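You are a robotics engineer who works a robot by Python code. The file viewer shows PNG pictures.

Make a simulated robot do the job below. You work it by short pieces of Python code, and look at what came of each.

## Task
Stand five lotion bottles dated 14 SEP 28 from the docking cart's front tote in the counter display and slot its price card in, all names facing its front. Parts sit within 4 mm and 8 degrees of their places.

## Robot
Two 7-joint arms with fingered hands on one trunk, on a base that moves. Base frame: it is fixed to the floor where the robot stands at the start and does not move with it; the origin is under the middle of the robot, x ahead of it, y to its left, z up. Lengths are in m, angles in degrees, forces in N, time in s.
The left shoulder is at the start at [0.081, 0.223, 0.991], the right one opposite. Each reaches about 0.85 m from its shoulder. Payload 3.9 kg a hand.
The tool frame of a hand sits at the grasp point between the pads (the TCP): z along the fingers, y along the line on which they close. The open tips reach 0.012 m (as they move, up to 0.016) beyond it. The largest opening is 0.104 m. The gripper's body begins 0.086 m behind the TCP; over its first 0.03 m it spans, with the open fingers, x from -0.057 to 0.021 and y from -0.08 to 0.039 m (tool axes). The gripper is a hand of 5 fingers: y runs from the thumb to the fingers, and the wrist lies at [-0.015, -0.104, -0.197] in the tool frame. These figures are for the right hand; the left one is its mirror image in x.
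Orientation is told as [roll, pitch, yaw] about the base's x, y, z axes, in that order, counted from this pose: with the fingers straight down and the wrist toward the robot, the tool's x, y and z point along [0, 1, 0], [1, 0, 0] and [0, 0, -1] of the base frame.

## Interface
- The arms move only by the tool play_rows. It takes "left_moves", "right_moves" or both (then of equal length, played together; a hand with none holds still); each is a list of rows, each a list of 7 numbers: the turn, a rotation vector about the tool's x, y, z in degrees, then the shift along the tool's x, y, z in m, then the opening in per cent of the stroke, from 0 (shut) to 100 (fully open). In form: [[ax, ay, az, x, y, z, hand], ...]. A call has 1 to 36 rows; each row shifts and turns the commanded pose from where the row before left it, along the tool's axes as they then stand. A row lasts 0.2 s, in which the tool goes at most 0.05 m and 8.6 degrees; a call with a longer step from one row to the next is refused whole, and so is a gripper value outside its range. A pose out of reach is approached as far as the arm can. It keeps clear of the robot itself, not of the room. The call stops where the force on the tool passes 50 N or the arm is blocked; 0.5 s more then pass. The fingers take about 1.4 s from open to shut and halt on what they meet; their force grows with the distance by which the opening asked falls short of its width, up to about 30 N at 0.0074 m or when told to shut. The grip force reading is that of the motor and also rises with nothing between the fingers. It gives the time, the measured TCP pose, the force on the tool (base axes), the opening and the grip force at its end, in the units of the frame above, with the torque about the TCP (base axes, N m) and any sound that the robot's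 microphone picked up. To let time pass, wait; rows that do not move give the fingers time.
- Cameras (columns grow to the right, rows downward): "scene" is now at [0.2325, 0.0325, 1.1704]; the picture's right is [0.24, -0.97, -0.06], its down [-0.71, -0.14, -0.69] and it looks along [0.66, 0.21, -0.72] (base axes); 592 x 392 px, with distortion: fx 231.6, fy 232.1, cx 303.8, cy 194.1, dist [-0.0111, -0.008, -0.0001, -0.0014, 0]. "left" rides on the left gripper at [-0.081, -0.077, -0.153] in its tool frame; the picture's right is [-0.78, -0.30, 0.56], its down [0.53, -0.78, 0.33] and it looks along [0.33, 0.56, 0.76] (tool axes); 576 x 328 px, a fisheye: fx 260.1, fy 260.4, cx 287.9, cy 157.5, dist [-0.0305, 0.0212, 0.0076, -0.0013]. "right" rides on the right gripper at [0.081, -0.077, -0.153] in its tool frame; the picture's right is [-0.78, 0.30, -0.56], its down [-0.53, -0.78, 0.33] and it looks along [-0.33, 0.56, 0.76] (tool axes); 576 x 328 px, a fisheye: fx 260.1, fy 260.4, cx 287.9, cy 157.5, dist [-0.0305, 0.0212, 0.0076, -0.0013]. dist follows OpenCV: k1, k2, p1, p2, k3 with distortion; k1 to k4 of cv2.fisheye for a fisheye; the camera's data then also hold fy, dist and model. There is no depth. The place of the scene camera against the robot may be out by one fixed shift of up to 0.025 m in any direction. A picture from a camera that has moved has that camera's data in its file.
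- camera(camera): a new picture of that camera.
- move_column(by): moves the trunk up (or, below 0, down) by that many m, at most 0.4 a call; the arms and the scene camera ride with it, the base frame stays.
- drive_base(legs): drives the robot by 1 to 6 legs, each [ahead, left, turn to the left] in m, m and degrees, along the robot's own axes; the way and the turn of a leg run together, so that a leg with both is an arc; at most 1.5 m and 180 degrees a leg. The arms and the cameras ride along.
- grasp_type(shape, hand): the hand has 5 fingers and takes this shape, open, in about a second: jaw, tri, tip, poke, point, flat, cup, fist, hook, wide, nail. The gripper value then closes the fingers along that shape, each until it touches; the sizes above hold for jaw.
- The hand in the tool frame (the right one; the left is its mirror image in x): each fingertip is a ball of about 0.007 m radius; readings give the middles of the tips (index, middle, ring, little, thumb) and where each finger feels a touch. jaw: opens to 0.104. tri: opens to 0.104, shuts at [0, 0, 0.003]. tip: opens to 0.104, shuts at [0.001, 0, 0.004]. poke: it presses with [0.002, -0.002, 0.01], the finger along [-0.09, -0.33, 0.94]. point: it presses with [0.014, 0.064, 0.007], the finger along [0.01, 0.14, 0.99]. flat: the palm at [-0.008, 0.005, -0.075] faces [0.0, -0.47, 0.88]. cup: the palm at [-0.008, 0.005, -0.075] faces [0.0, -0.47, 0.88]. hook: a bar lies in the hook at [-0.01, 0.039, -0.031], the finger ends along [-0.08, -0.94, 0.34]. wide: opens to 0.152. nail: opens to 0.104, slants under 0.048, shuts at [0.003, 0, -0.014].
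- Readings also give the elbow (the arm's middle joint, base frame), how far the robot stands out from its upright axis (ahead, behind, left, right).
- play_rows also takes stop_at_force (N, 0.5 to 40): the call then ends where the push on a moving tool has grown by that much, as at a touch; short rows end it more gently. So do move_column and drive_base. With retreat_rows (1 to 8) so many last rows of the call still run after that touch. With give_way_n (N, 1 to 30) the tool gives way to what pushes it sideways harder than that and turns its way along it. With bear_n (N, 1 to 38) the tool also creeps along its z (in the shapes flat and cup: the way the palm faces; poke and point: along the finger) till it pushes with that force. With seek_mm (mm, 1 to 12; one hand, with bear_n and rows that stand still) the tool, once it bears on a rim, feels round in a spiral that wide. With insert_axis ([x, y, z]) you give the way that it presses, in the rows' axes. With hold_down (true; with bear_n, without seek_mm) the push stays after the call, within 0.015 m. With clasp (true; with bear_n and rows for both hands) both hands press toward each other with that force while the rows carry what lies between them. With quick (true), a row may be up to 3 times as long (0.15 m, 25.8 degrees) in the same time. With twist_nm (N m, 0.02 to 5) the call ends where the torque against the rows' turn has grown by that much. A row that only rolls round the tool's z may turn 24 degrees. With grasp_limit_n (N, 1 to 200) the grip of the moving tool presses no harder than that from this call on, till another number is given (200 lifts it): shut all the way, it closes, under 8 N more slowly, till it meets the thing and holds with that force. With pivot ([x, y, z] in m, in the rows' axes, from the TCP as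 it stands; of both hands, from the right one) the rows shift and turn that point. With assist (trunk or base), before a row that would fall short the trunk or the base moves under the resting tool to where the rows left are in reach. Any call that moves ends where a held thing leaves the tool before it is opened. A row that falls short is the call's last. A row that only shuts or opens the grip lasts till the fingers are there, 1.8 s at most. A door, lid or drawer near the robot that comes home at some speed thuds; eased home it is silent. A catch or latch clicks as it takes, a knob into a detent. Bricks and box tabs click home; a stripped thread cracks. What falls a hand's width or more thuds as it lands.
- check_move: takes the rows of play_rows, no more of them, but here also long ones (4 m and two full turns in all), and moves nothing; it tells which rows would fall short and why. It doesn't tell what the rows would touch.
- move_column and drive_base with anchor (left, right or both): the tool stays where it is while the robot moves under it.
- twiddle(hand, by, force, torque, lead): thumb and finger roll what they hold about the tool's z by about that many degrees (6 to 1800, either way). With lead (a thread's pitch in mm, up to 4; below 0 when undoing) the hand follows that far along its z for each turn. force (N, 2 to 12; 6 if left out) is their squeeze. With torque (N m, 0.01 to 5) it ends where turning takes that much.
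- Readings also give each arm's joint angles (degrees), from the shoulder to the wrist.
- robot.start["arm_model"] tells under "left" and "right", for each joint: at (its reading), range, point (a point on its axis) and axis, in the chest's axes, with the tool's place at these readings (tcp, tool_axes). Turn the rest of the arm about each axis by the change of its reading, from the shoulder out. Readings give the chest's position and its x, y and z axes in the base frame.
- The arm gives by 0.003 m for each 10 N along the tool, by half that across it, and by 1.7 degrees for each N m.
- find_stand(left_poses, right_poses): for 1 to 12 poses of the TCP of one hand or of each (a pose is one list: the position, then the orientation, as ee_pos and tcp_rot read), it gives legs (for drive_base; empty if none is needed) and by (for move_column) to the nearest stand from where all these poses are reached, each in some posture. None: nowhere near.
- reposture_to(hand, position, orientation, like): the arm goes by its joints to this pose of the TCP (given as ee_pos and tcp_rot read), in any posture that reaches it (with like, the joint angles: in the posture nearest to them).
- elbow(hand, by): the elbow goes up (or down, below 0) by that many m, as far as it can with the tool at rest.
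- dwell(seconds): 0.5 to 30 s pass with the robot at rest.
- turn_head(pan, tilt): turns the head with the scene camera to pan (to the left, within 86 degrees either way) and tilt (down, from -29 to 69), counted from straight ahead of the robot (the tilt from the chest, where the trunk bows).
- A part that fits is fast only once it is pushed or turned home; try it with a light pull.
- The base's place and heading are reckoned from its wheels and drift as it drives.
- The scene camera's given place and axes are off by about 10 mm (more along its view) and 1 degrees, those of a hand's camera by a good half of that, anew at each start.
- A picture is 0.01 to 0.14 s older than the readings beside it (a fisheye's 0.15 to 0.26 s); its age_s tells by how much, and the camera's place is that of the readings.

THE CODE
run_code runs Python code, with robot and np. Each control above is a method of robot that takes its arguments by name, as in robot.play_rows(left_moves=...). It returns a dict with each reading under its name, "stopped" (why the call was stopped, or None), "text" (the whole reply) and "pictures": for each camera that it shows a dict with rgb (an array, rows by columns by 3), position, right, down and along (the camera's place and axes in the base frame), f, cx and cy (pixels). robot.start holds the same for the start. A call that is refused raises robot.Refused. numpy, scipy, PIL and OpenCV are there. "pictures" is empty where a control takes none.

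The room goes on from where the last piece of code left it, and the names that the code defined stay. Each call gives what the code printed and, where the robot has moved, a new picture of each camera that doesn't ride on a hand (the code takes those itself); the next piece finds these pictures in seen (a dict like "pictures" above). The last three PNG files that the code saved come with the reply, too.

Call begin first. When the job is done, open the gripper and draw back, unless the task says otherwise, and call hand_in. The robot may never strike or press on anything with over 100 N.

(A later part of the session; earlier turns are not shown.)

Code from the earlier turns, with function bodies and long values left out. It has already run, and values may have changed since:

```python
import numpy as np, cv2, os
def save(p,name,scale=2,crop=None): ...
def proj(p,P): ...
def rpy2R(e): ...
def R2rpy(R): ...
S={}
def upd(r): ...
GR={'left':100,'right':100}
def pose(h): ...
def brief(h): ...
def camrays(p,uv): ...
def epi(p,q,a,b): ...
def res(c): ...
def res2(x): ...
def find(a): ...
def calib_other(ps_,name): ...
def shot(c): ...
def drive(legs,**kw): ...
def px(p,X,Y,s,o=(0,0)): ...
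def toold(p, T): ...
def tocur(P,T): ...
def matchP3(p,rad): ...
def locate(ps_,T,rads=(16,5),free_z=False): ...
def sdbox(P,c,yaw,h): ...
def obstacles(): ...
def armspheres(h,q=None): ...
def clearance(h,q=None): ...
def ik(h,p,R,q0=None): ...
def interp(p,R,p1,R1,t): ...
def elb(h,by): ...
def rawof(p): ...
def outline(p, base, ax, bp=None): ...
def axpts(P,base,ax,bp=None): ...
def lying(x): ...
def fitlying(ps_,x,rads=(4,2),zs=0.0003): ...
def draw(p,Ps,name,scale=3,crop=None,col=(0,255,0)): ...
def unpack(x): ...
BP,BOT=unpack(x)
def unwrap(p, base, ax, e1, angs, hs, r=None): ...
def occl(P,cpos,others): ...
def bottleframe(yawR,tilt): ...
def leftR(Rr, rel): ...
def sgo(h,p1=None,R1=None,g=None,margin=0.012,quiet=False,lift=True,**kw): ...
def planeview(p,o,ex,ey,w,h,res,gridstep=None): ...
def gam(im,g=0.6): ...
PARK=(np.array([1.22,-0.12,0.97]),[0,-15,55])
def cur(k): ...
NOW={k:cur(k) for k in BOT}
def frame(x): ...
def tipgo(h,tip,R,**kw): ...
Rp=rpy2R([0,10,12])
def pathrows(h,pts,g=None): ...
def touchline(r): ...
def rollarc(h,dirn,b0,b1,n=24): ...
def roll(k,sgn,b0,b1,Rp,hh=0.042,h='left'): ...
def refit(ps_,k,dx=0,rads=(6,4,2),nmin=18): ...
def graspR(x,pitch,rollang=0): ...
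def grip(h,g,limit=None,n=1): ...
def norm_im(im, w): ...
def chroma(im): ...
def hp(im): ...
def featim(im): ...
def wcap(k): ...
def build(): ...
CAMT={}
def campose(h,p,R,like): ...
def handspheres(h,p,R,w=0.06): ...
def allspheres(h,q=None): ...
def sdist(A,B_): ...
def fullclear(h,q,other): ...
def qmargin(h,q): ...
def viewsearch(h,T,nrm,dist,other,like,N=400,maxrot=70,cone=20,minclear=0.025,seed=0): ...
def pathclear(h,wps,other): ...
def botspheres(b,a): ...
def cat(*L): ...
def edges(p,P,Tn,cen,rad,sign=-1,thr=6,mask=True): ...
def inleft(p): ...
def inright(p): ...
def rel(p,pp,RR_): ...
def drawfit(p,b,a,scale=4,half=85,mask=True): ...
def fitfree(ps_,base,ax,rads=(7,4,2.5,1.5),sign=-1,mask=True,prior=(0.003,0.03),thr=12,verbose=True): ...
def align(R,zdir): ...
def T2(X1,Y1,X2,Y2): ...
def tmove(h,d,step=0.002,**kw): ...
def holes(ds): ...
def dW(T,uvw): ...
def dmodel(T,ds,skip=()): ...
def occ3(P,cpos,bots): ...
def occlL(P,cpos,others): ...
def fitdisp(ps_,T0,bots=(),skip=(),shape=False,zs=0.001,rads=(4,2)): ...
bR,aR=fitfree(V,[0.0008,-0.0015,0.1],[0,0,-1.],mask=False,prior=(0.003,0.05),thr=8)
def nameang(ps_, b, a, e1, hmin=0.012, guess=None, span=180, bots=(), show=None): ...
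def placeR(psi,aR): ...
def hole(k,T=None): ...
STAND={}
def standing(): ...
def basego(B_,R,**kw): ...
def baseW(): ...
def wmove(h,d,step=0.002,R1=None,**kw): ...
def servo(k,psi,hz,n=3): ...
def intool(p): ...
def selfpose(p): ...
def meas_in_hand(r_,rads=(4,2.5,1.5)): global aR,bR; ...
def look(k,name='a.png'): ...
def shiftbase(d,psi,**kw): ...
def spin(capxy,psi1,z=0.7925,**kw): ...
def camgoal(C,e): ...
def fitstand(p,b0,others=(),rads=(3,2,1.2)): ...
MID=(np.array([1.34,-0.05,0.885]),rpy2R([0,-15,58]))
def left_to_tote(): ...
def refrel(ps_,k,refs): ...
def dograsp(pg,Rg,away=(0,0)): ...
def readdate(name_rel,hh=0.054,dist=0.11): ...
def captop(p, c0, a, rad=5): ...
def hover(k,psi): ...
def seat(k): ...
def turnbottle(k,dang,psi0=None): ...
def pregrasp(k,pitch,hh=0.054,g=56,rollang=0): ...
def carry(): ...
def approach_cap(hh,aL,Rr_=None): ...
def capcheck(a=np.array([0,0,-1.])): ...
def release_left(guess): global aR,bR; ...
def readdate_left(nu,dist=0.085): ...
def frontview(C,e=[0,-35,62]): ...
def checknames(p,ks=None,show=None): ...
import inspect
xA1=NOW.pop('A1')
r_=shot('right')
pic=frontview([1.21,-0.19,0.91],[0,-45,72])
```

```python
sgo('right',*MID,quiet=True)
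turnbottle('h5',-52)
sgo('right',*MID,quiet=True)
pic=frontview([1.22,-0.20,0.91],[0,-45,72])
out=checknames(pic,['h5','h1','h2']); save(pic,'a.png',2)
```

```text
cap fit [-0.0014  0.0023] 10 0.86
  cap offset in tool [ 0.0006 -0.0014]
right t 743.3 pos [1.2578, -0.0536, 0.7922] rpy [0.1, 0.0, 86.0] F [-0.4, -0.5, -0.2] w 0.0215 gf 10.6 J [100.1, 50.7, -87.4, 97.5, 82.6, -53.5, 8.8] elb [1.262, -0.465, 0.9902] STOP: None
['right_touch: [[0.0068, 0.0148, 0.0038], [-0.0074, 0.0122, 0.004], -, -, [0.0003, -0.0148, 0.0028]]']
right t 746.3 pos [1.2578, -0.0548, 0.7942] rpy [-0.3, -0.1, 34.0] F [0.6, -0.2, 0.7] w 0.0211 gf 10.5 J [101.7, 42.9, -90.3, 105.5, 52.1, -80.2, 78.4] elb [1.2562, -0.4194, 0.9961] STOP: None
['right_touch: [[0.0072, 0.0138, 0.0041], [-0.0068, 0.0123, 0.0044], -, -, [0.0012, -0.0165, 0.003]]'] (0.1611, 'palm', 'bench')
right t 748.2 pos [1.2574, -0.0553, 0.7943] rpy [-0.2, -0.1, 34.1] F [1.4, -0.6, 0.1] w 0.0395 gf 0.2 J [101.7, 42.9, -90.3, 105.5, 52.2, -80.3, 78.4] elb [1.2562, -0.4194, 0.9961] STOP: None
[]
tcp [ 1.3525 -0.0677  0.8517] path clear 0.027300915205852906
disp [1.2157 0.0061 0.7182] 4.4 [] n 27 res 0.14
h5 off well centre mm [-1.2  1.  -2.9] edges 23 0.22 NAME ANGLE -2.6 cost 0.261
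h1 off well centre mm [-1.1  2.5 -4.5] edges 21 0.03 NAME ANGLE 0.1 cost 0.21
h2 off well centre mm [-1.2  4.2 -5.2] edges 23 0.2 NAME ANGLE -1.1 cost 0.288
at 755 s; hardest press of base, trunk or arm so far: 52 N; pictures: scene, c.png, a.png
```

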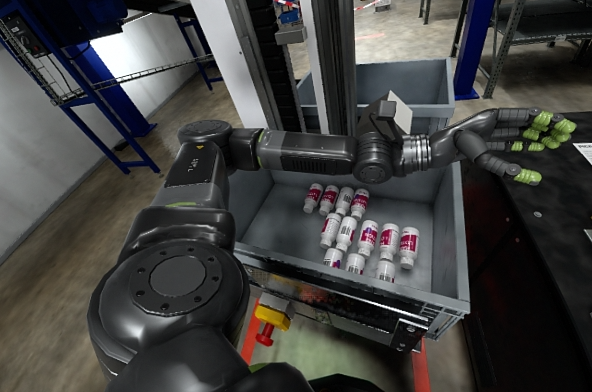

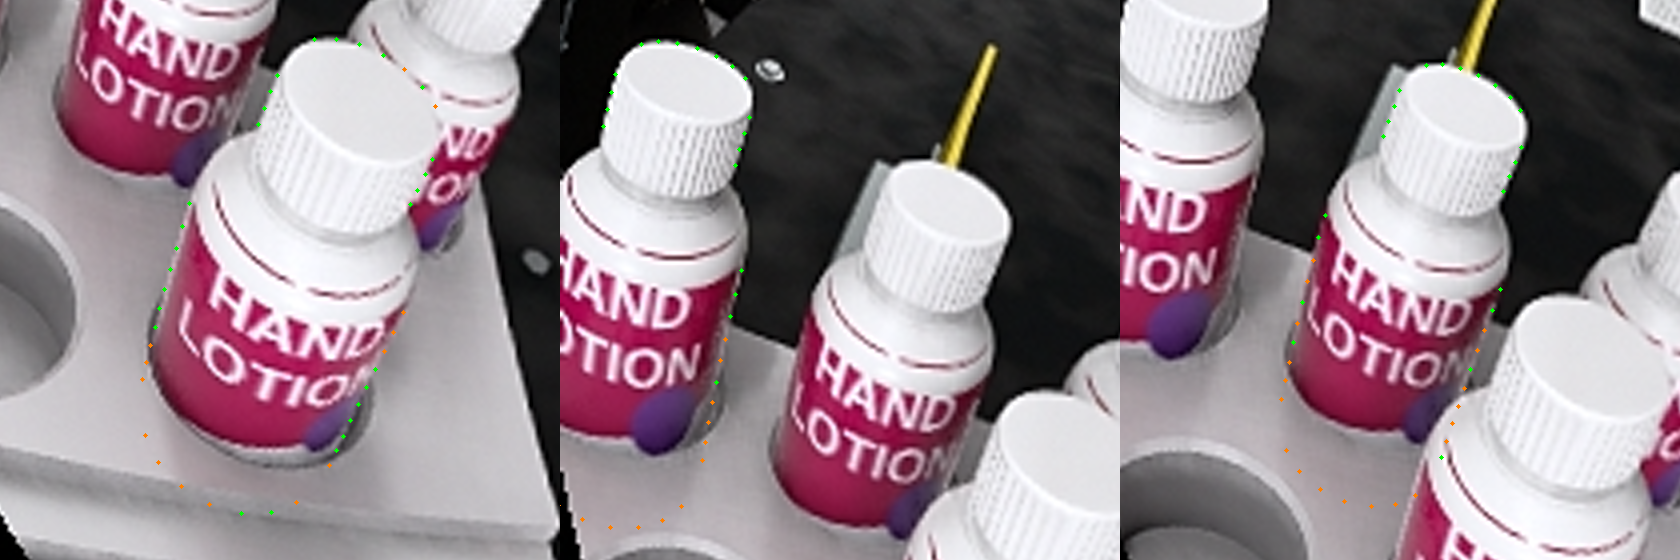

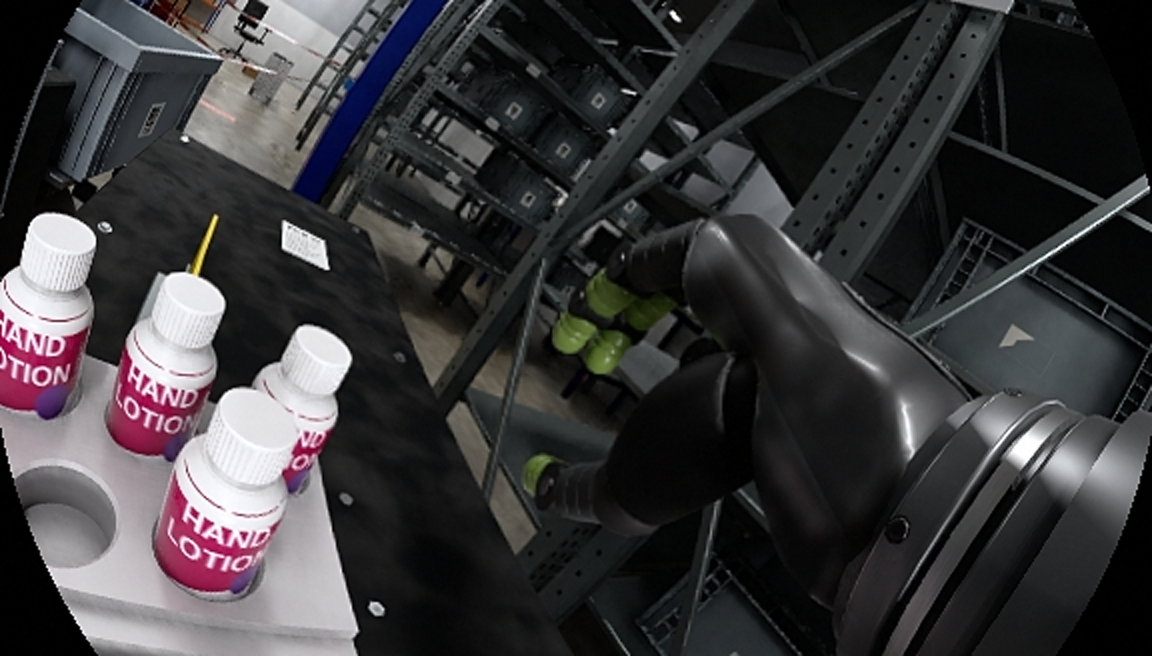

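```python
sgo('right',*MID,quiet=True); sgo('right',*PARK,quiet=True)
print('Rp',R2rpy(Rp), 'A1 poke frame', R2rpy(graspR(xA1,0,20)))
left_to_tote()
```

```text
Rp [ 0. 10. 12.] A1 poke frame [20.      0.     -6.0585]
left t 764.8 pos [0.7387, 0.1992, 0.9184] rpy [-0.3, -9.7, 4.9] F [1.0, 0.1, 0.8] w 0.0706 gf 0.1 J [89.5, 99.4, -59.4, 116.8, -61.4, 60.6, 154.8] elb [0.3492, 0.0481, 1.0215] STOP: None
   clear (0.1633, 'palm', 'mast')
at 765 s; hardest press of base, trunk or arm so far: 52 N; pictures: scene
```

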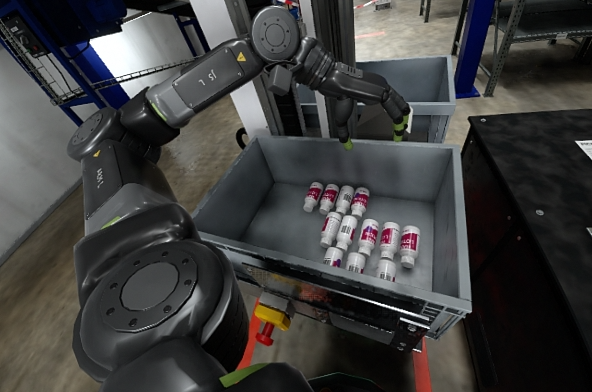

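```python
upd(robot.grasp_type(shape='poke',hand='left')); print(S['left_fingertips'],GR)
tipT=np.array(S['left_fingertips'][0])
b,a,far=frame(NOW['A2'])
for pitch in (-10,0,10):
  for ra in (10,20):
    R=graspR(NOW['A2'],pitch,ra); o=[]
    for d,dz in ((0.012,0.03),(-0.036,0.03),(-0.05,0.10)):
        p=b+a*0.042+far*d+[0,0,dz]-R@tipT
        q,e=ik('left',p,R); o.append((clearance('left',q),np.round(e,4)))
    print(pitch,ra,o)
```

```text
[[-0.0022, 0.0056, 0.0053], [0.0091, -0.0046, -0.0418], [0.0249, -0.0072, -0.0513], [0.0392, -0.009, -0.0552], [-0.0099, 0.0011, -0.0384]] {'left': 68, 'right': 40}
-10 10 [((0.0027, 'palm', 'wall_back'), np.float64(0.0001)), ((-0.0358, 'wrist', 'wall_near'), np.float64(0.0002)), ((0.0016, 'palm', 'wall_back'), np.float64(0.0001))]
-10 20 [((0.0077, 'wrist', 'wall_near'), np.float64(0.0)), ((-0.0393, 'wrist', 'wall_near'), np.float64(0.0)), ((0.0032, 'cam', 'wall_near'), np.float64(0.0001))]
0 10 [((0.0029, 'palm', 'wall_back'), np.float64(0.0)), ((-0.0003, 'wrist', 'wall_near'), np.float64(0.0)), ((0.0018, 'palm', 'wall_back'), np.float64(0.0))]
0 20 [((0.0174, 'palm', 'wall_back'), np.float64(0.0001)), ((-0.0043, 'wrist', 'wall_near'), np.float64(0.0001)), ((0.0164, 'palm', 'wall_back'), np.float64(0.0))]
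10 10 [((0.0031, 'palm', 'wall_back'), np.float64(0.0)), ((0.0023, 'palm', 'wall_back'), np.float64(0.0)), ((0.0021, 'palm', 'wall_back'), np.float64(0.0))]
10 20 [((0.0177, 'palm', 'wall_back'), np.float64(0.0001)), ((0.0169, 'palm', 'wall_back'), np.float64(0.0)), ((0.0167, 'palm', 'wall_back'), np.float64(0.0))]
at 766 s; hardest press of base, trunk or arm so far: 52 N; pictures: scene
```

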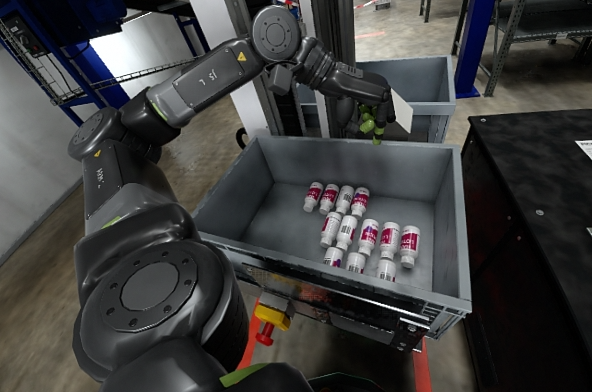

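```python
Rp=graspR(NOW['A2'],10,20); b,a,far=frame(NOW['A2'])
sgo('left',[0.62,0.24,0.82],Rp,quiet=True)
tipgo('left',b+a*0.06+[0,0,0.11],Rp); upd(robot.dwell(seconds=0.5)); l1=shot('left')
tipgo('left',b+a*0.045+far*0.009+[0,0,0.06],Rp); upd(robot.dwell(seconds=0.5)); l2=shot('left')
xA2=refit([l1,l2],'A2',nmin=0); xA3=refit([l1,l2],'A3',nmin=0)
draw(l2,[outline(l2,*lying(v))[0] for v in (xA2,xA3)],'a.png',3)
print(NOW['A2'],NOW['A3'])
```

```text
left t 771.5 pos [0.5377, 0.332, 0.701] rpy [19.9, 9.9, -7.6] F [0.2, 0.1, -0.2] w 0.0001 gf 0.1 J [85.6, 103.2, -94.6, 90.7, -58.5, 44.5, 88.4] elb [0.3373, 0.0358, 1.0158] STOP: None
   clear (0.0368, 'palm', 'wall_back')
left t 774.5 pos [0.5478, 0.3444, 0.6533] rpy [19.9, 9.9, -8.2] F [-1.6, 0.3, -0.6] w 0.0001 gf 0.1 J [83.3, 96.8, -100.1, 84.4, -51.8, 38.4, 81.4] elb [0.3579, 0.0607, 1.0077] STOP: None
   clear (0.0225, 'palm', 'wall_back')
A2 at [0.5482 0.3889] yaw -7.8 moved [ 0.0018 -0.0009] res 0.29 inliers 41
A3 at [0.6069 0.3825] yaw -9.0 moved [ 0.0044 -0.0012] res 0.32 inliers 37
[ 0.5463  0.3898 -0.136   0.5881] [ 0.6025  0.3837 -0.1386  0.5881]
at 775 s; hardest press of base, trunk or arm so far: 52 N; pictures: scene, a.png
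```

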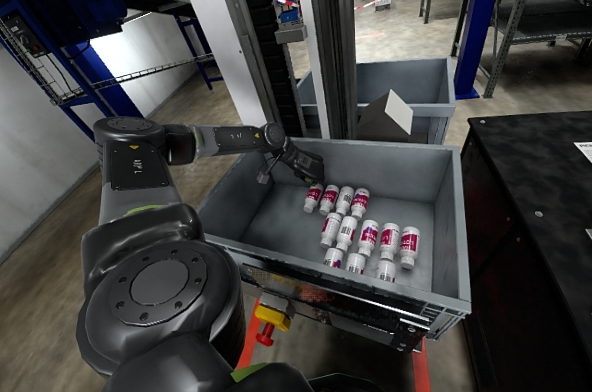

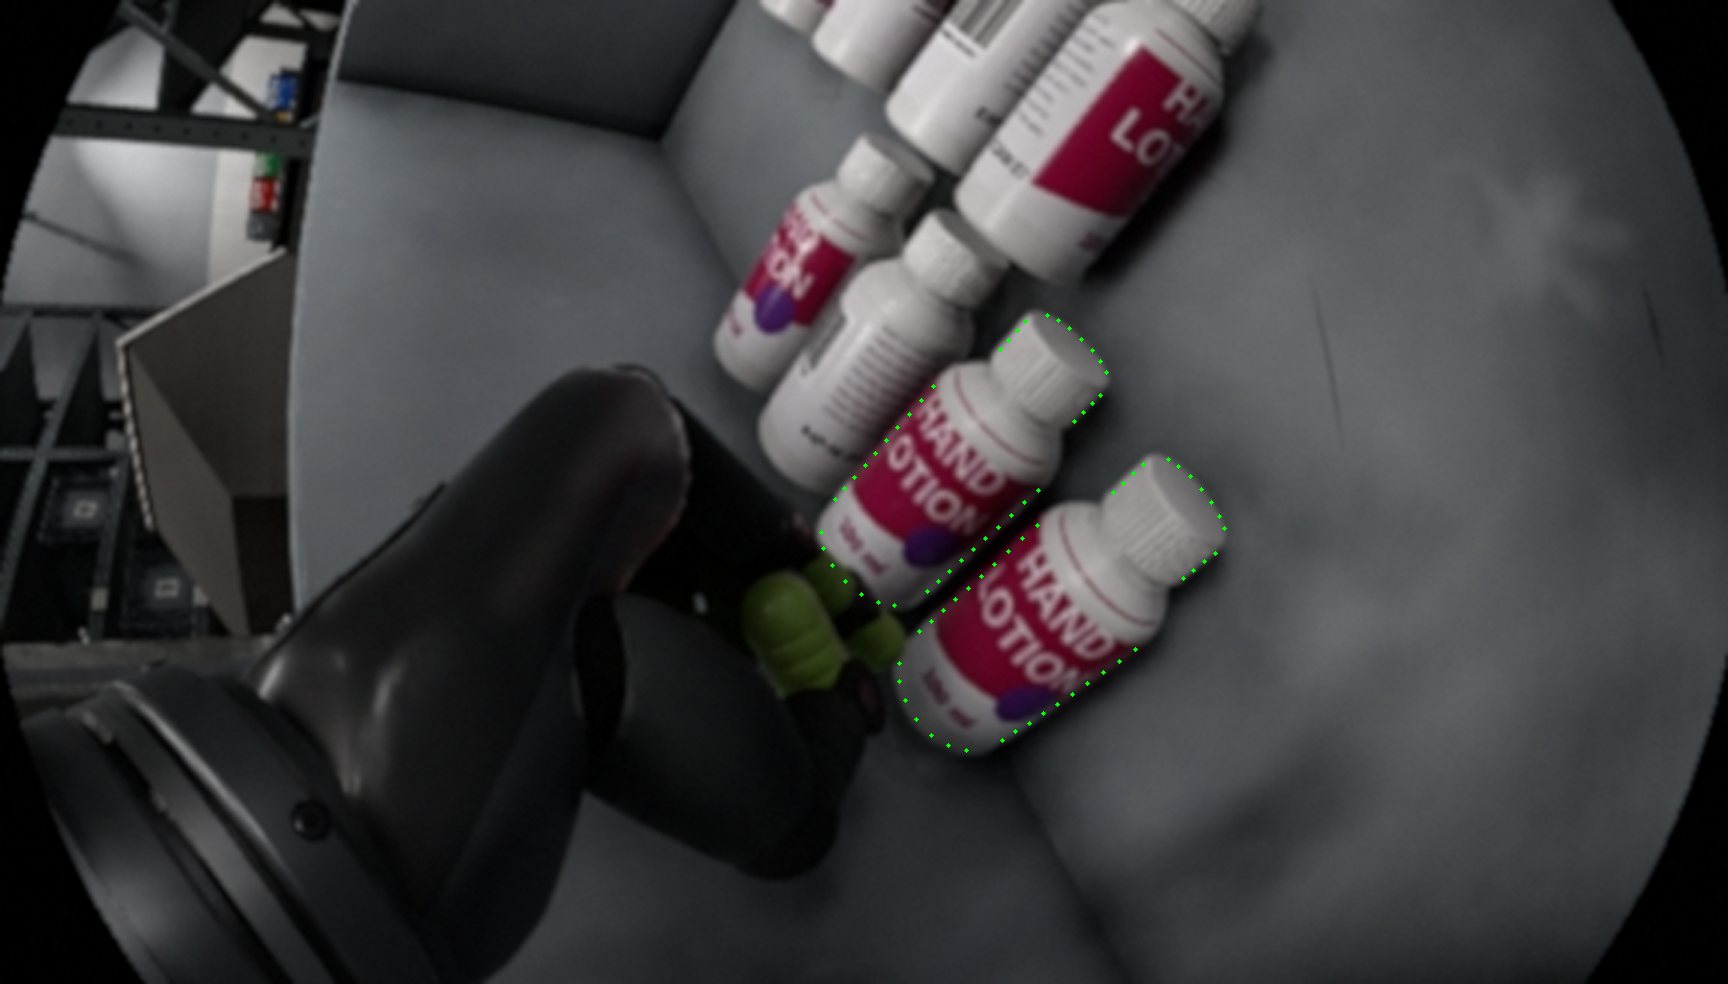

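```python
ORIG_A2=NOW['A2'].copy()
NOW['A2'][:2]=(NOW['A2'][:2]+xA2[:2])/2
roll('A2',-1,-22,23,Rp)
l3=shot('left'); xr=refit([l3],'A2',-0.024,nmin=0)
draw(l3,[outline(l3,*lying(v))[0] for v in (xr,xA3)],'a.png',3)
```

```text
left t 779.1 pos [0.5533, 0.3459, 0.6184] rpy [20.1, 10.1, -7.7] F [0.7, 0.5, 0.7] w 0.0001 gf 0.1 J [80.3, 93.0, -103.1, 81.7, -46.2, 33.0, 76.7] elb [0.3719, 0.0754, 0.9994] STOP: stopped in row 10 (left hand): the force on the tool changed by as much as was asked; the commanded pose now lies on the row's line, as far along as the tool got
['left_touch: [[-0.0054, 0.0032, 0.0109], -, -, -, -]']
left t 785.7 pos [0.5074, 0.3529, 0.6183] rpy [20.2, 10.1, -7.6] F [-0.9, -0.1, 3.2] w 0.0001 gf 0.0 J [79.6, 94.5, -104.8, 75.6, -36.2, 37.0, 64.7] elb [0.3665, 0.0701, 1.0003] STOP: None
['left_touch: [[-0.0045, 0.0013, 0.0101], -, -, -, -]'] d 0.023765944424883823
A2 at [0.524  0.3932] yaw -7.2 moved [-0.0232  0.0039] res 0.19 inliers 29
at 791 s; hardest press of base, trunk or arm so far: 52 N; pictures: scene, a.png
```

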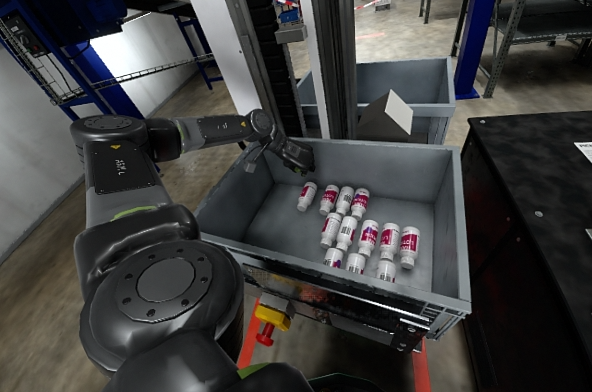

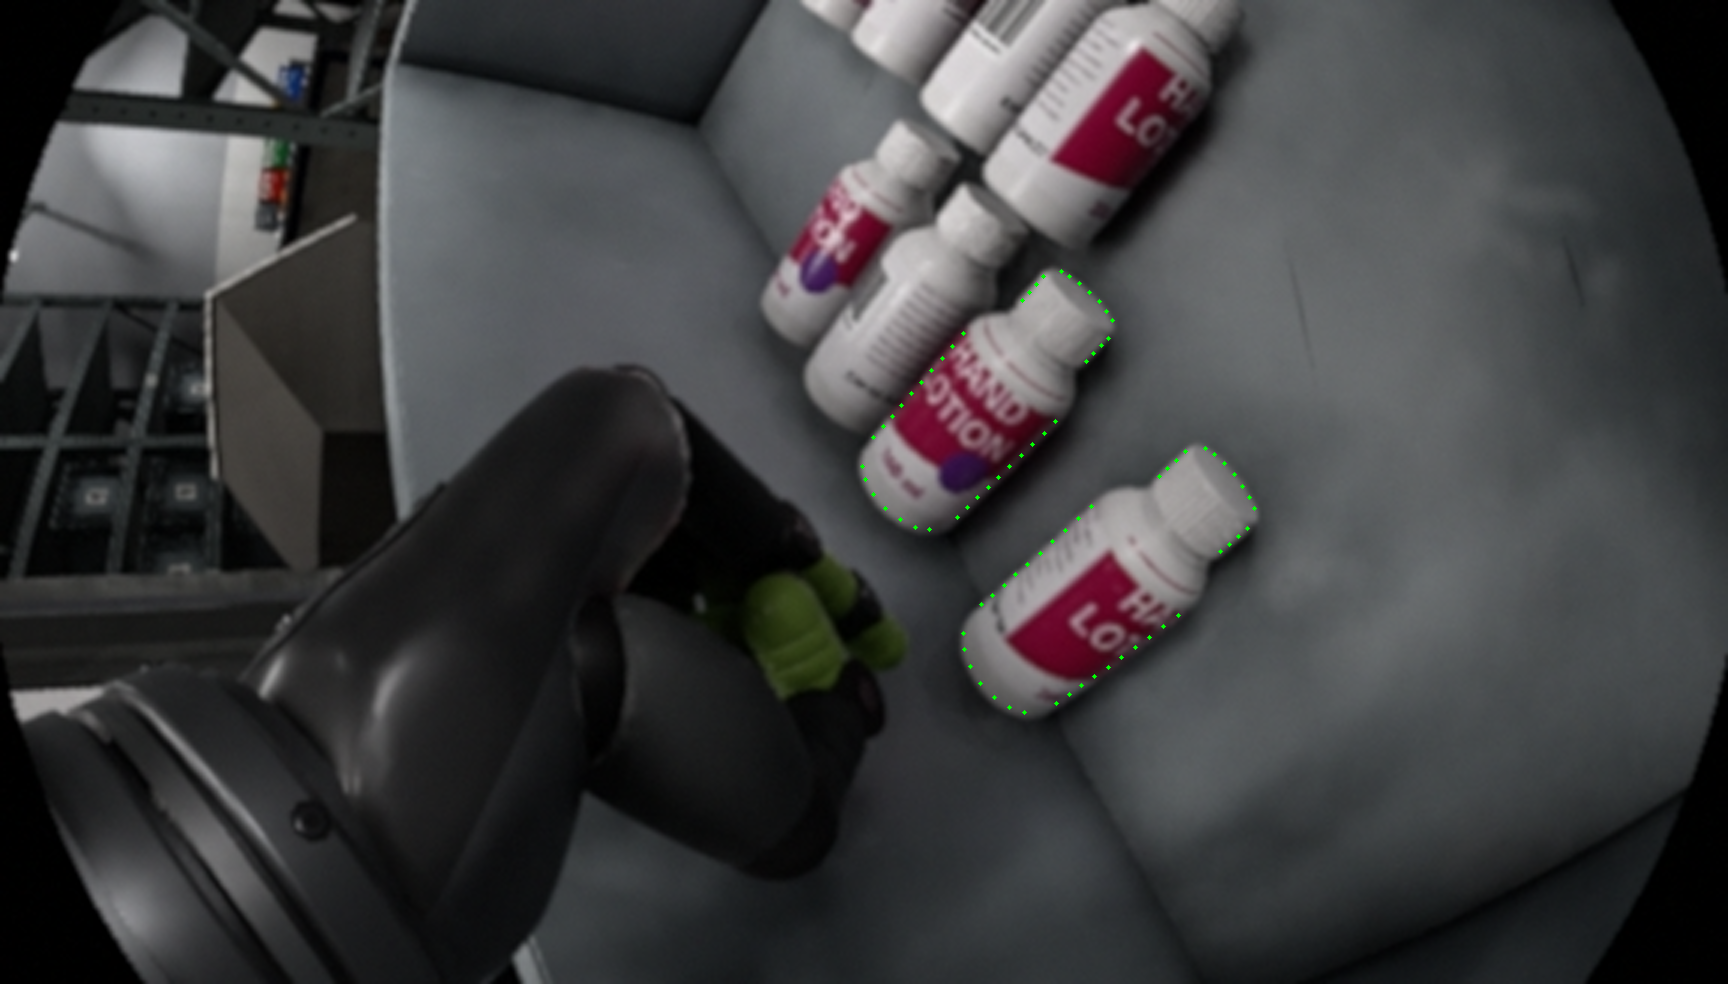

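```python
NOW['A2']=xr
b,a,far=frame(xr); nd=far*np.sin(np.radians(30))+np.array([0,0,np.cos(np.radians(30))]); Td=b+a*0.022+nd*BP['R']
oth=cat(*[botspheres(*lying(v)) for v in NOW.values()])
for dist in (0.12,0.14,0.16):
    res_=viewsearch('left',Td,nd,dist,oth,l3,maxrot=50,cone=45)
    for c,p,R,cl,q in res_[:4]: print(dist,round(c,2),p,R2rpy(R),round(cl,3),q.round())
```

```text
at 791 s; hardest press of base, trunk or arm so far: 52 N; pictures: none, as the robot has not moved
```

```python
print('cam now',l3['position'],np.linalg.norm(l3['position']-Td))
for dist in (0.14,0.16,0.18,0.20):
    res_=viewsearch('left',Td,nd,dist,oth,l3,N=500,maxrot=80,cone=45,minclear=0.012)
    for c,p,R,cl,q in res_[:3]: print(dist,round(c,2),p,R2rpy(R),round(cl,3),q.round(),'cam',p+R@CAMT['left'][0])
```

```text
cam now [0.454  0.2236 0.8194] 0.2686762157731458
0.16 1.47 [0.6804 0.3764 0.678 ] [ 45.7762  29.659  -57.1338] 0.019 [ 83.  87. -95.  84. -50.  40.  23.] cam [0.5149 0.3148 0.7574]
0.18 1.46 [0.6781 0.3695 0.6967] [ 45.7762  29.659  -57.1338] 0.031 [ 84.  89. -94.  87. -53.  41.  26.] cam [0.5127 0.3079 0.776 ]
0.2 1.46 [0.6759 0.3626 0.7153] [ 45.7762  29.659  -57.1338] 0.045 [ 85.  91. -92.  90. -56.  43.  30.] cam [0.5104 0.301  0.7947]
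0.2 1.65 [0.6373 0.4073 0.682 ] [ 44.6873  73.6355 -36.2272] 0.019 [  70.   81.  -86.  102. -151.   53.  109.] cam [0.5609 0.2508 0.7664]
0.2 1.73 [0.6965 0.391  0.6666] [ 25.5761  58.0095 -68.076 ] 0.024 [  77.   79.  -87.   96. -118.   47.   76.] cam [0.5818 0.2888 0.7844]
at 791 s; hardest press of base, trunk or arm so far: 52 N; pictures: none, as the robot has not moved
```

```python
Rv=rpy2R([45.8,29.7,-57.1]); pv=np.array([0.6792,0.373,0.687])
p0,R0=pose('left')
wps=[(np.array([0.56,0.33,0.73]),R0),(pv+[-0.01,-0.02,0.05],Rv),(pv,Rv)]
print([pathclear('left',wps[:i+1],oth) for i in range(3)])
if pathclear('left',wps,oth)>0.012:
    for p,R in wps: sgo('left',p,R,quiet=True)
    brief('left'); upd(robot.dwell(seconds=0.6))
    ls=[shot('left') for i in range(4)]
    av=dict(ls[0]); av['rgb']=np.mean([q['rgb'] for q in ls],0).astype(np.uint8)
    uv=proj(av,Td)[0]; print(uv)
    save(av,'b.png',2.5)
    u,v=int(uv[0]),int(uv[1]); im=cv2.resize(av['rgb'][max(0,v-45):v+45,max(0,u-60):u+60],None,fx=10,fy=10,interpolation=cv2.INTER_CUBIC)
    from PIL import Image; Image.fromarray(im).save('a.png')
```

```text
[0.0387, 0.0387, 0.0244]
left t 792.5 pos [0.5309, 0.3524, 0.702] rpy [13.8, 6.5, -6.0] F [-0.3, -0.2, -0.1] w 0.0001 gf 0.0 J [79.9, 98.2, -88.7, 78.4, -49.0, 52.8, 84.6] elb [0.3556, 0.0568, 1.0129] STOP: None
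left t 793.9 pos [0.5438, 0.3449, 0.7205] rpy [8.4, 4.2, -3.4] F [0.5, -0.3, 0.1] w 0.0001 gf 0.0 J [80.2, 97.4, -85.3, 77.8, -49.4, 58.4, 92.2] elb [0.359, 0.0585, 1.013] STOP: None
left t 794.9 pos [0.5584, 0.3358, 0.7334] rpy [1.6, 0.6, -0.9] F [-0.3, 0.4, -0.2] w 0.0001 gf 0.0 J [80.4, 95.7, -83.6, 75.0, -46.0, 63.8, 97.0] elb [0.3629, 0.0657, 1.009] STOP: None
left t 796.2 pos [0.5745, 0.3345, 0.7344] rpy [5.2, -1.1, -5.9] F [0.0, -0.7, 0.1] w 0.0001 gf 0.1 J [80.4, 95.7, -83.7, 77.2, -44.6, 62.1, 91.6] elb [0.3601, 0.0683, 1.0126] STOP: None
left t 797.1 pos [0.5876, 0.3375, 0.733] rpy [9.5, -0.5, -14.5] F [-0.1, -0.2, -0.1] w 0.0001 gf 0.1 J [80.5, 93.9, -82.9, 76.9, -45.4, 63.6, 83.8] elb [0.3718, 0.076, 1.0109] STOP: None
left t 797.9 pos [0.5997, 0.3407, 0.734] rpy [12.6, 1.6, -21.9] F [0.3, 0.0, -0.4] w 0.0001 gf 0.1 J [80.9, 92.1, -81.6, 76.9, -48.1, 65.5, 79.0] elb [0.3791, 0.0813, 1.006] STOP: None
left t 799.6 pos [0.6292, 0.3463, 0.7346] rpy [19.3, 6.2, -35.0] F [-0.1, 0.6, 1.0] w 0.0001 gf 0.1 J [81.1, 89.4, -79.9, 78.8, -52.6, 65.8, 69.0] elb [0.3907, 0.0944, 1.0002] STOP: None
left t 801.1 pos [0.6403, 0.3497, 0.7336] rpy [22.3, 8.9, -42.2] F [-0.7, 0.9, 0.0] w 0.0001 gf 0.1 J [81.2, 88.0, -79.1, 78.9, -54.4, 67.0, 62.7] elb [0.3961, 0.0963, 0.9964] STOP: None
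left t 802.0 pos [0.6571, 0.3535, 0.7341] rpy [24.7, 12.2, -49.3] F [-0.3, -0.5, -0.6] w 0.0001 gf 0.0 J [81.6, 85.9, -78.1, 79.2, -57.3, 68.1, 57.6] elb [0.4043, 0.1034, 0.9912] STOP: None
left t 802.8 pos [0.67, 0.3554, 0.737] rpy [26.9, 15.8, -55.4] F [0.0, 0.4, 0.2] w 0.0001 gf 0.0 J [81.8, 84.8, -77.4, 80.3, -60.0, 68.2, 53.0] elb [0.4064, 0.108, 0.989] STOP: None
left t 803.6 pos [0.6694, 0.3543, 0.6945] rpy [25.4, 17.3, -55.1] F [1.3, -0.4, 0.4] w 0.0001 gf 0.1 J [77.8, 82.9, -79.4, 79.3, -60.8, 63.0, 51.8] elb [0.4157, 0.1141, 0.9814] STOP: None
Traceback (most recent call last):
  File "code104", line 6, in <module>
    for p,R in wps: sgo('left',p,R,quiet=True)
                    ~~~^^^^^^^^^^^^^^^^^^^^^^^
  File "code31", line 24, in sgo
    r=goto(h,*interp(p,R,p1,R1,t1),g=g,quiet=True,force=True,**kw); t=t1
  File "code13", line 17, in goto
    if (e>0.012 or ea>4) and not r['stopped']: raise Stop(f'fell short {e:.4f} {ea:.1f} '+r['text'][-600:])
                                               ^^^^^^^^^^^^^^^^^^^^^^^^^^^^^^^^^^^^^^^^^^^^^^^^^^^^^^^^^^^^
Stop: fell short 0.0172 0.8 0071, -0.0549], [-0.0372, -0.0079, -0.061], [-0.0005, -0.0293, 0.0026]]
right_joint angles: [121.7, 61.2, -83.4, 126.3, 66.3, -75.0, 60.3]
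right_elbow: [1.2501, -0.5301, 1.0589]
left joints allow a turn about the tool's z of: [170.0, -70.0]
trunk travel left (down, up): [-0.135, 0.256]
robot x, y, heading: [0.7188, -0.36, 46.8]
stands out: [0.574, 0.437, 0.644, 0.565]
chest position: [0.7429, -0.3304, 1.0129]
chest axes: [[0.6715, 0.7035, -0.2329], [-0.7236, 0.6902, -0.0011], [0.1599, 0.1693, 0.9725]]
head pan, tilt: [58.0, 39.9]
hardest press of base, trunk or arm so far: 52 N
stops so far: 9
at 804 s; hardest press of base, trunk or arm so far: 52 N; pictures: scene
```

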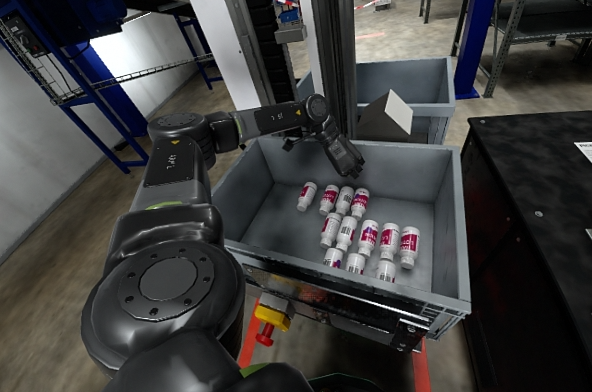

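```python
R0=np.array([[0,1.,0],[1,0,0],[0,0,-1]])
print(S['left_tcp_rot'] if 'left_tcp_rot' in S else [k for k in S if 'left' in k]); brief('left'); print(clearance('left'))
names=set()
for n,f in list(globals().items()):
    if inspect.isfunction(f) and f.__code__.co_filename.startswith('code'):
        def walk(c):
            yield from c.co_names
            for k in c.co_consts:
                if hasattr(k,'co_names'): yield from walk(k)
        for g_ in walk(f.__code__):
            if g_ in globals() and not callable(globals()[g_]) and not inspect.ismodule(globals()[g_]): names.add(g_)
print(sorted(names))
```

```text
[25.4, 17.3, -55.1]
left t 803.6 pos [0.6694, 0.3543, 0.6945] rpy [25.4, 17.3, -55.1] F [1.3, -0.4, 0.4] w 0.0001 gf 0.1 J [77.8, 82.9, -79.4, 79.3, -60.8, 63.0, 51.8] elb [0.4157, 0.1141, 0.9814] STOP: None
(0.0233, 'hand', 'wall_back')
['AM', 'B', 'BOT', 'BP', 'CAMT', 'CAPS', 'CAPZ', 'CARDBOX', 'CC', 'CT', 'DISPBOX', 'DS', 'F', 'FT', 'GR', 'M', 'NA', 'NOW', 'P3', 'R0', 'RR', 'Rl', 'Rr', 'Rr_', 'S', 'STAND', 'T', 'TD', 'TDisp', 'TEX', 'TK', 'TT', 'UW', 'Z0', 'aR', 'allR', 'angsF', 'bR', 'circ', 'good', 'hm', 'hsF', 'keys', 'l5', 'n', 'o5', 'ob', 'pL', 'par', 'pr_', 'r1', 'r5', 'r_', 'robot', 'sift', 'x']
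at 804 s; hardest press of base, trunk or arm so far: 52 N; pictures: none, as the robot has not moved
```

```python
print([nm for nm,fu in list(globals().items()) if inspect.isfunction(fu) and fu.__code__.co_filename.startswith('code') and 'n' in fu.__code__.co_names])
Rv=rpy2R([45.8,29.7,-57.1]); pv=np.array([0.6792,0.373,0.687])
pcl=pathclear('left',[(pv,Rv)],oth); print(pcl)
def zoomat(pic,P,name='a.png',hw=60,hh_=45,sc=10):
    from PIL import Image
    u,v=proj(pic,P)[0].astype(int); im=cv2.resize(pic['rgb'][max(0,v-hh_):v+hh_,max(0,u-hw):u+hw],None,fx=sc,fy=sc,interpolation=cv2.INTER_CUBIC)
    Image.fromarray(im).save(name)
def avshot(h,k=4):
    ls=[shot(h) for i in range(k)]; av=dict(ls[0]); av['rgb']=np.mean([q['rgb'] for q in ls],0).astype(np.uint8); return av
if pcl>0.012:
    sgo('left',pv,Rv); upd(robot.dwell(seconds=0.6))
    av=avshot('left'); save(av,'b.png',2.5); zoomat(av,Td)
```

```text
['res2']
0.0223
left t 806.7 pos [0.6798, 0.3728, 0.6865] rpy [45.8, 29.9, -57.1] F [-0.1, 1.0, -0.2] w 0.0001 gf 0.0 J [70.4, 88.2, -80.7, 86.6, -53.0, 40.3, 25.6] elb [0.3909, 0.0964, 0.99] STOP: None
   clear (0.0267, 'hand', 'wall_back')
at 807 s; hardest press of base, trunk or arm so far: 52 N; pictures: scene, b.png, a.png
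```

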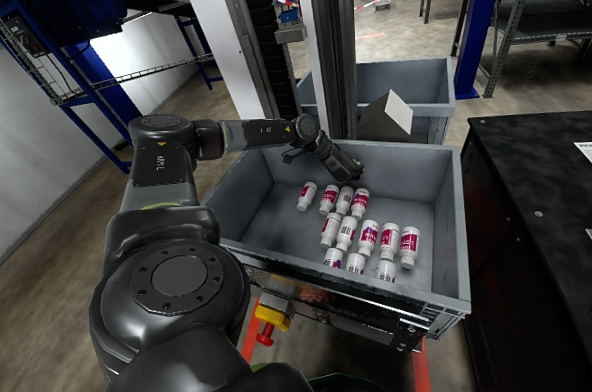

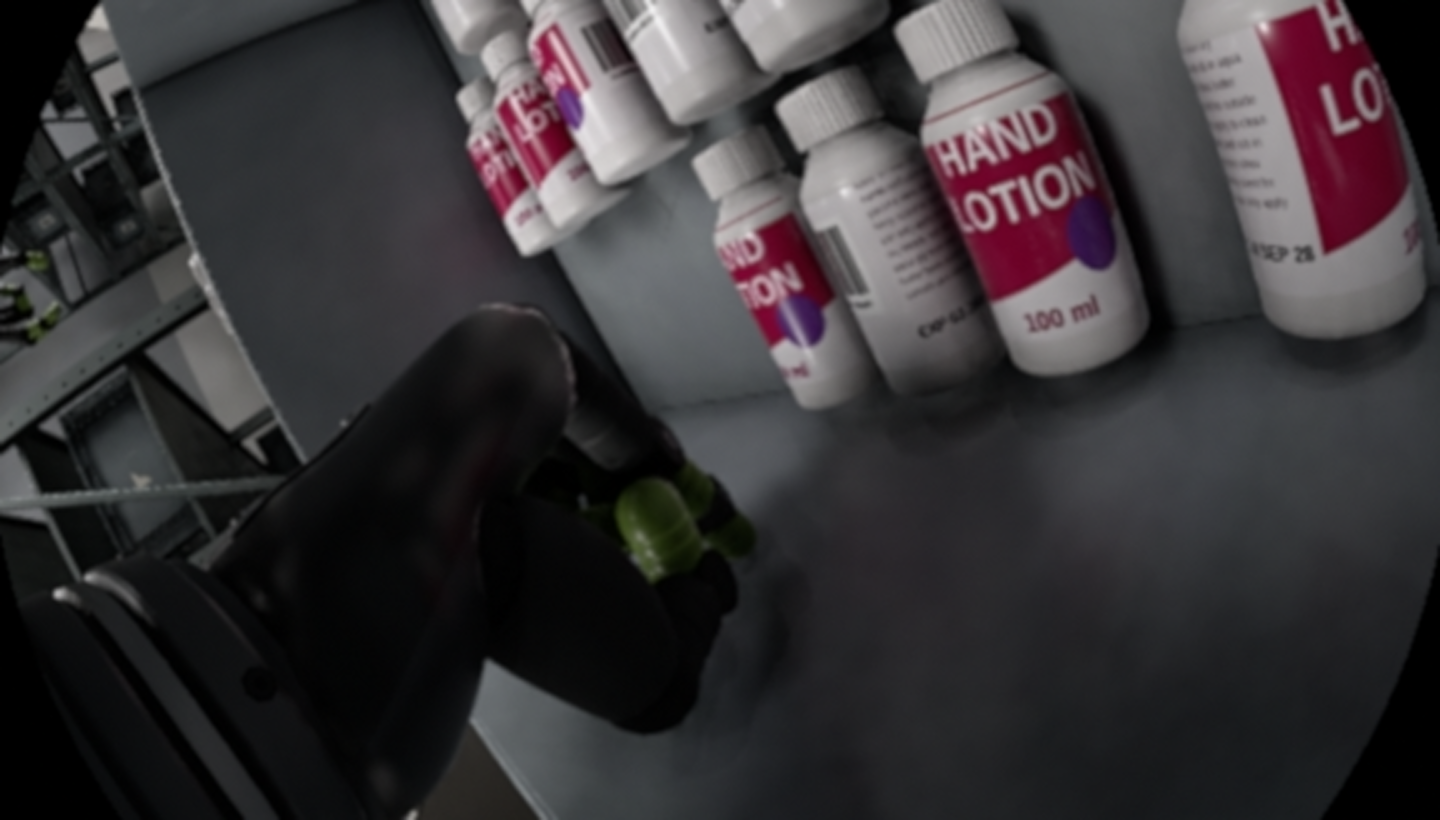

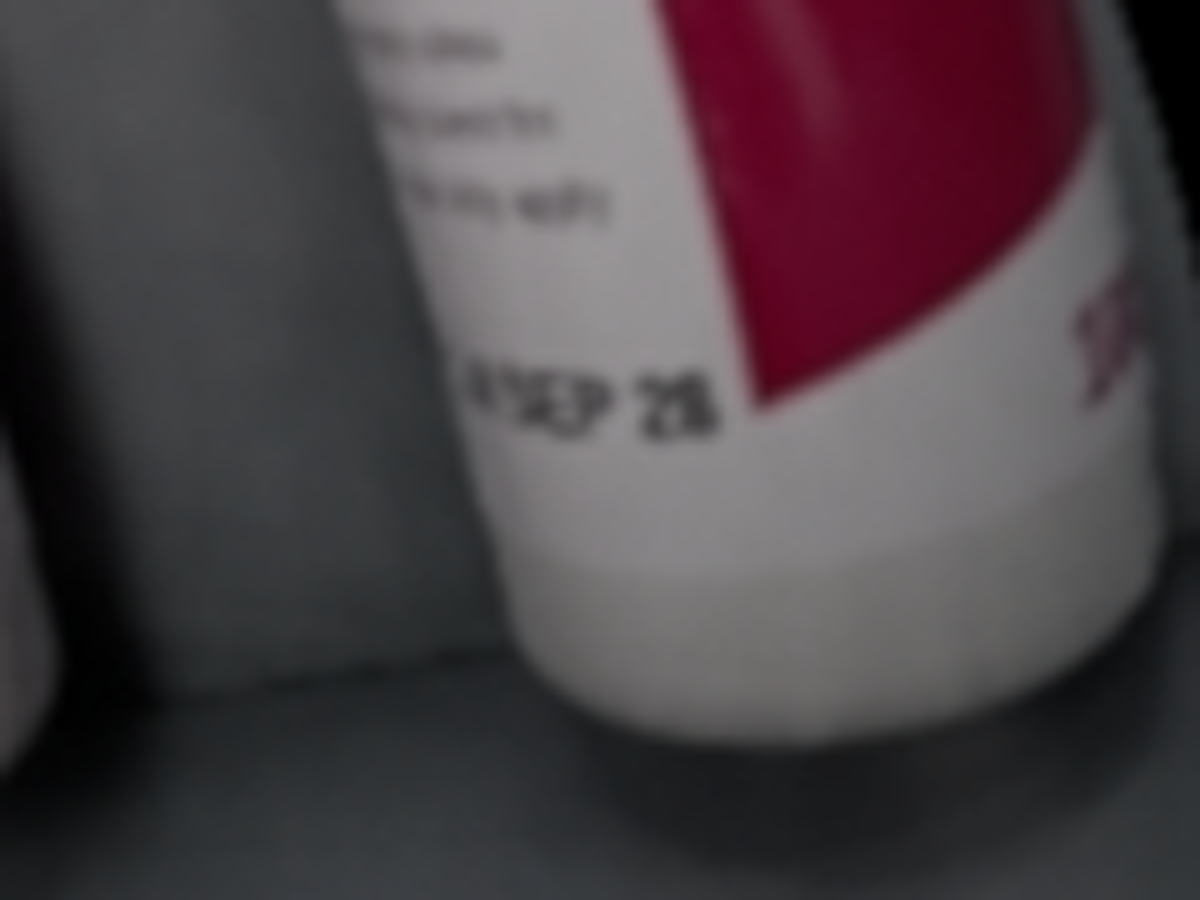

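```python
b,a,far=frame(NOW['A2']); Rp=graspR(NOW['A2'],14,20)
wps=[(pv+[-0.01,-0.02,0.04],Rv),(np.array([0.56,0.33,0.73]),Rp)]
print(pathclear('left',wps,oth))
for d,dz in ((0.012,0.03),(-0.036,0.03),(-0.05,0.10)):
    q,e=ik('left',b+a*0.042+far*d+[0,0,dz]-Rp@tipT,Rp); print(clearance('left',q))
if pathclear('left',wps,oth)>0.012:
    for p,R in wps: sgo('left',p,R,quiet=True)
    roll('A2',-1,-22,23,Rp)
    l3=shot('left'); xr=refit([l3],'A2',-0.024,nmin=0)
    draw(l3,[outline(l3,*lying(v))[0] for v in (xr,xA3)],'a.png',3)
```

```text
0.0287
(0.0165, 'palm', 'wall_back')
(0.0162, 'palm', 'wall_back')
(0.0161, 'palm', 'wall_back')
left t 819.5 pos [0.5315, 0.3501, 0.6182] rpy [19.7, 13.9, -7.5] F [0.6, 0.1, 1.0] w 0.0001 gf 0.0 J [61.7, 93.2, -85.6, 80.2, -49.1, 33.7, 78.1] elb [0.3717, 0.0734, 1.0053] STOP: stopped in row 13 (left hand): the force on the tool changed by as much as was asked; the commanded pose now lies on the row's line, as far along as the tool got
[]
left t 826.1 pos [0.4824, 0.3572, 0.6215] rpy [19.9, 14.0, -7.6] F [-1.3, -0.3, 5.5] w 0.0001 gf 0.1 J [61.0, 94.7, -88.0, 73.8, -37.6, 37.3, 65.0] elb [0.3661, 0.0717, 1.0112] STOP: None
['left_touch: [[-0.005, 0.0026, 0.0112], -, -, -, -]'] d 0.023765944424883823
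A2 at [0.4935 0.3949] yaw -4.9 moved [-0.0306  0.0017] res 0.29 inliers 27
at 831 s; hardest press of base, trunk or arm so far: 52 N; pictures: scene, a.png
```

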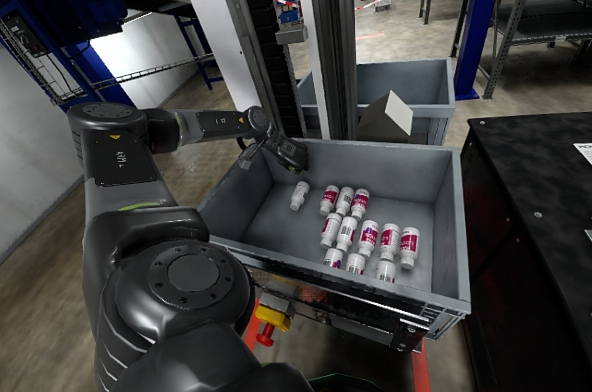

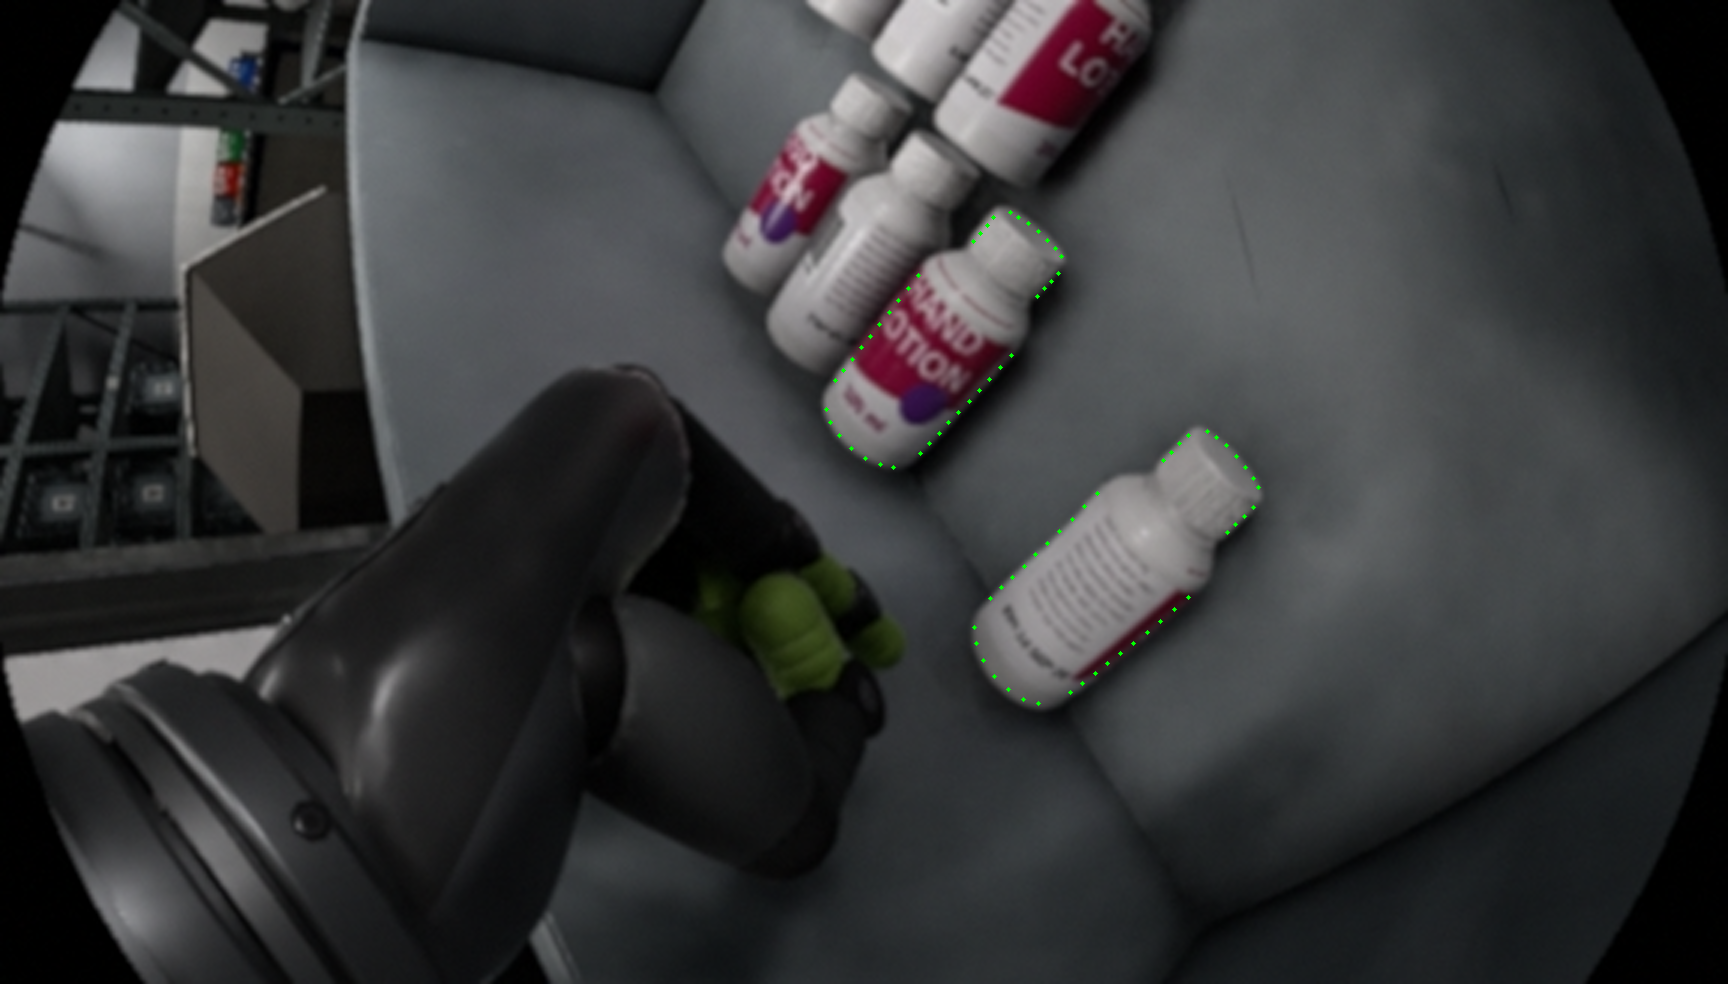

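```python
NOW['A2']=xr; b,a,far=frame(xr)
for pitch in (8,12,16,20):
    Rg=graspR(xr,pitch,8); q,e=ik('left',b+a*0.055,Rg); print(pitch,clearance('left',q))
x=pregrasp('A2',15,0.055,56,8)
l2=shot('left'); print(nameang([l2],*lying(x),np.array([0,0,1.]),guess=140,span=40))
```

```text
8 (0.0067, 'wrist', 'wall_near')
12 (0.0138, 'palm', 'wall_back')
16 (0.0136, 'palm', 'wall_back')
20 (0.0135, 'palm', 'wall_back')
left t 836.2 pos [0.4905, 0.339, 0.6369] rpy [7.8, 14.8, -5.4] F [0.3, -0.3, 1.0] w 0.0584 gf 0.0 J [54.7, 93.5, -75.6, 72.6, -49.0, 49.7, 84.5] elb [0.3722, 0.0762, 1.011] STOP: None
   clear (0.0153, 'palm', 'wall_back')
A2 at [0.4942 0.3971] yaw -5.2 moved [0.0007 0.0022] res 0.44 inliers 33
(np.float64(145.49930239755943), np.float64(0.003498954533066699))
at 837 s; hardest press of base, trunk or arm so far: 52 N; pictures: scene, a.png
```

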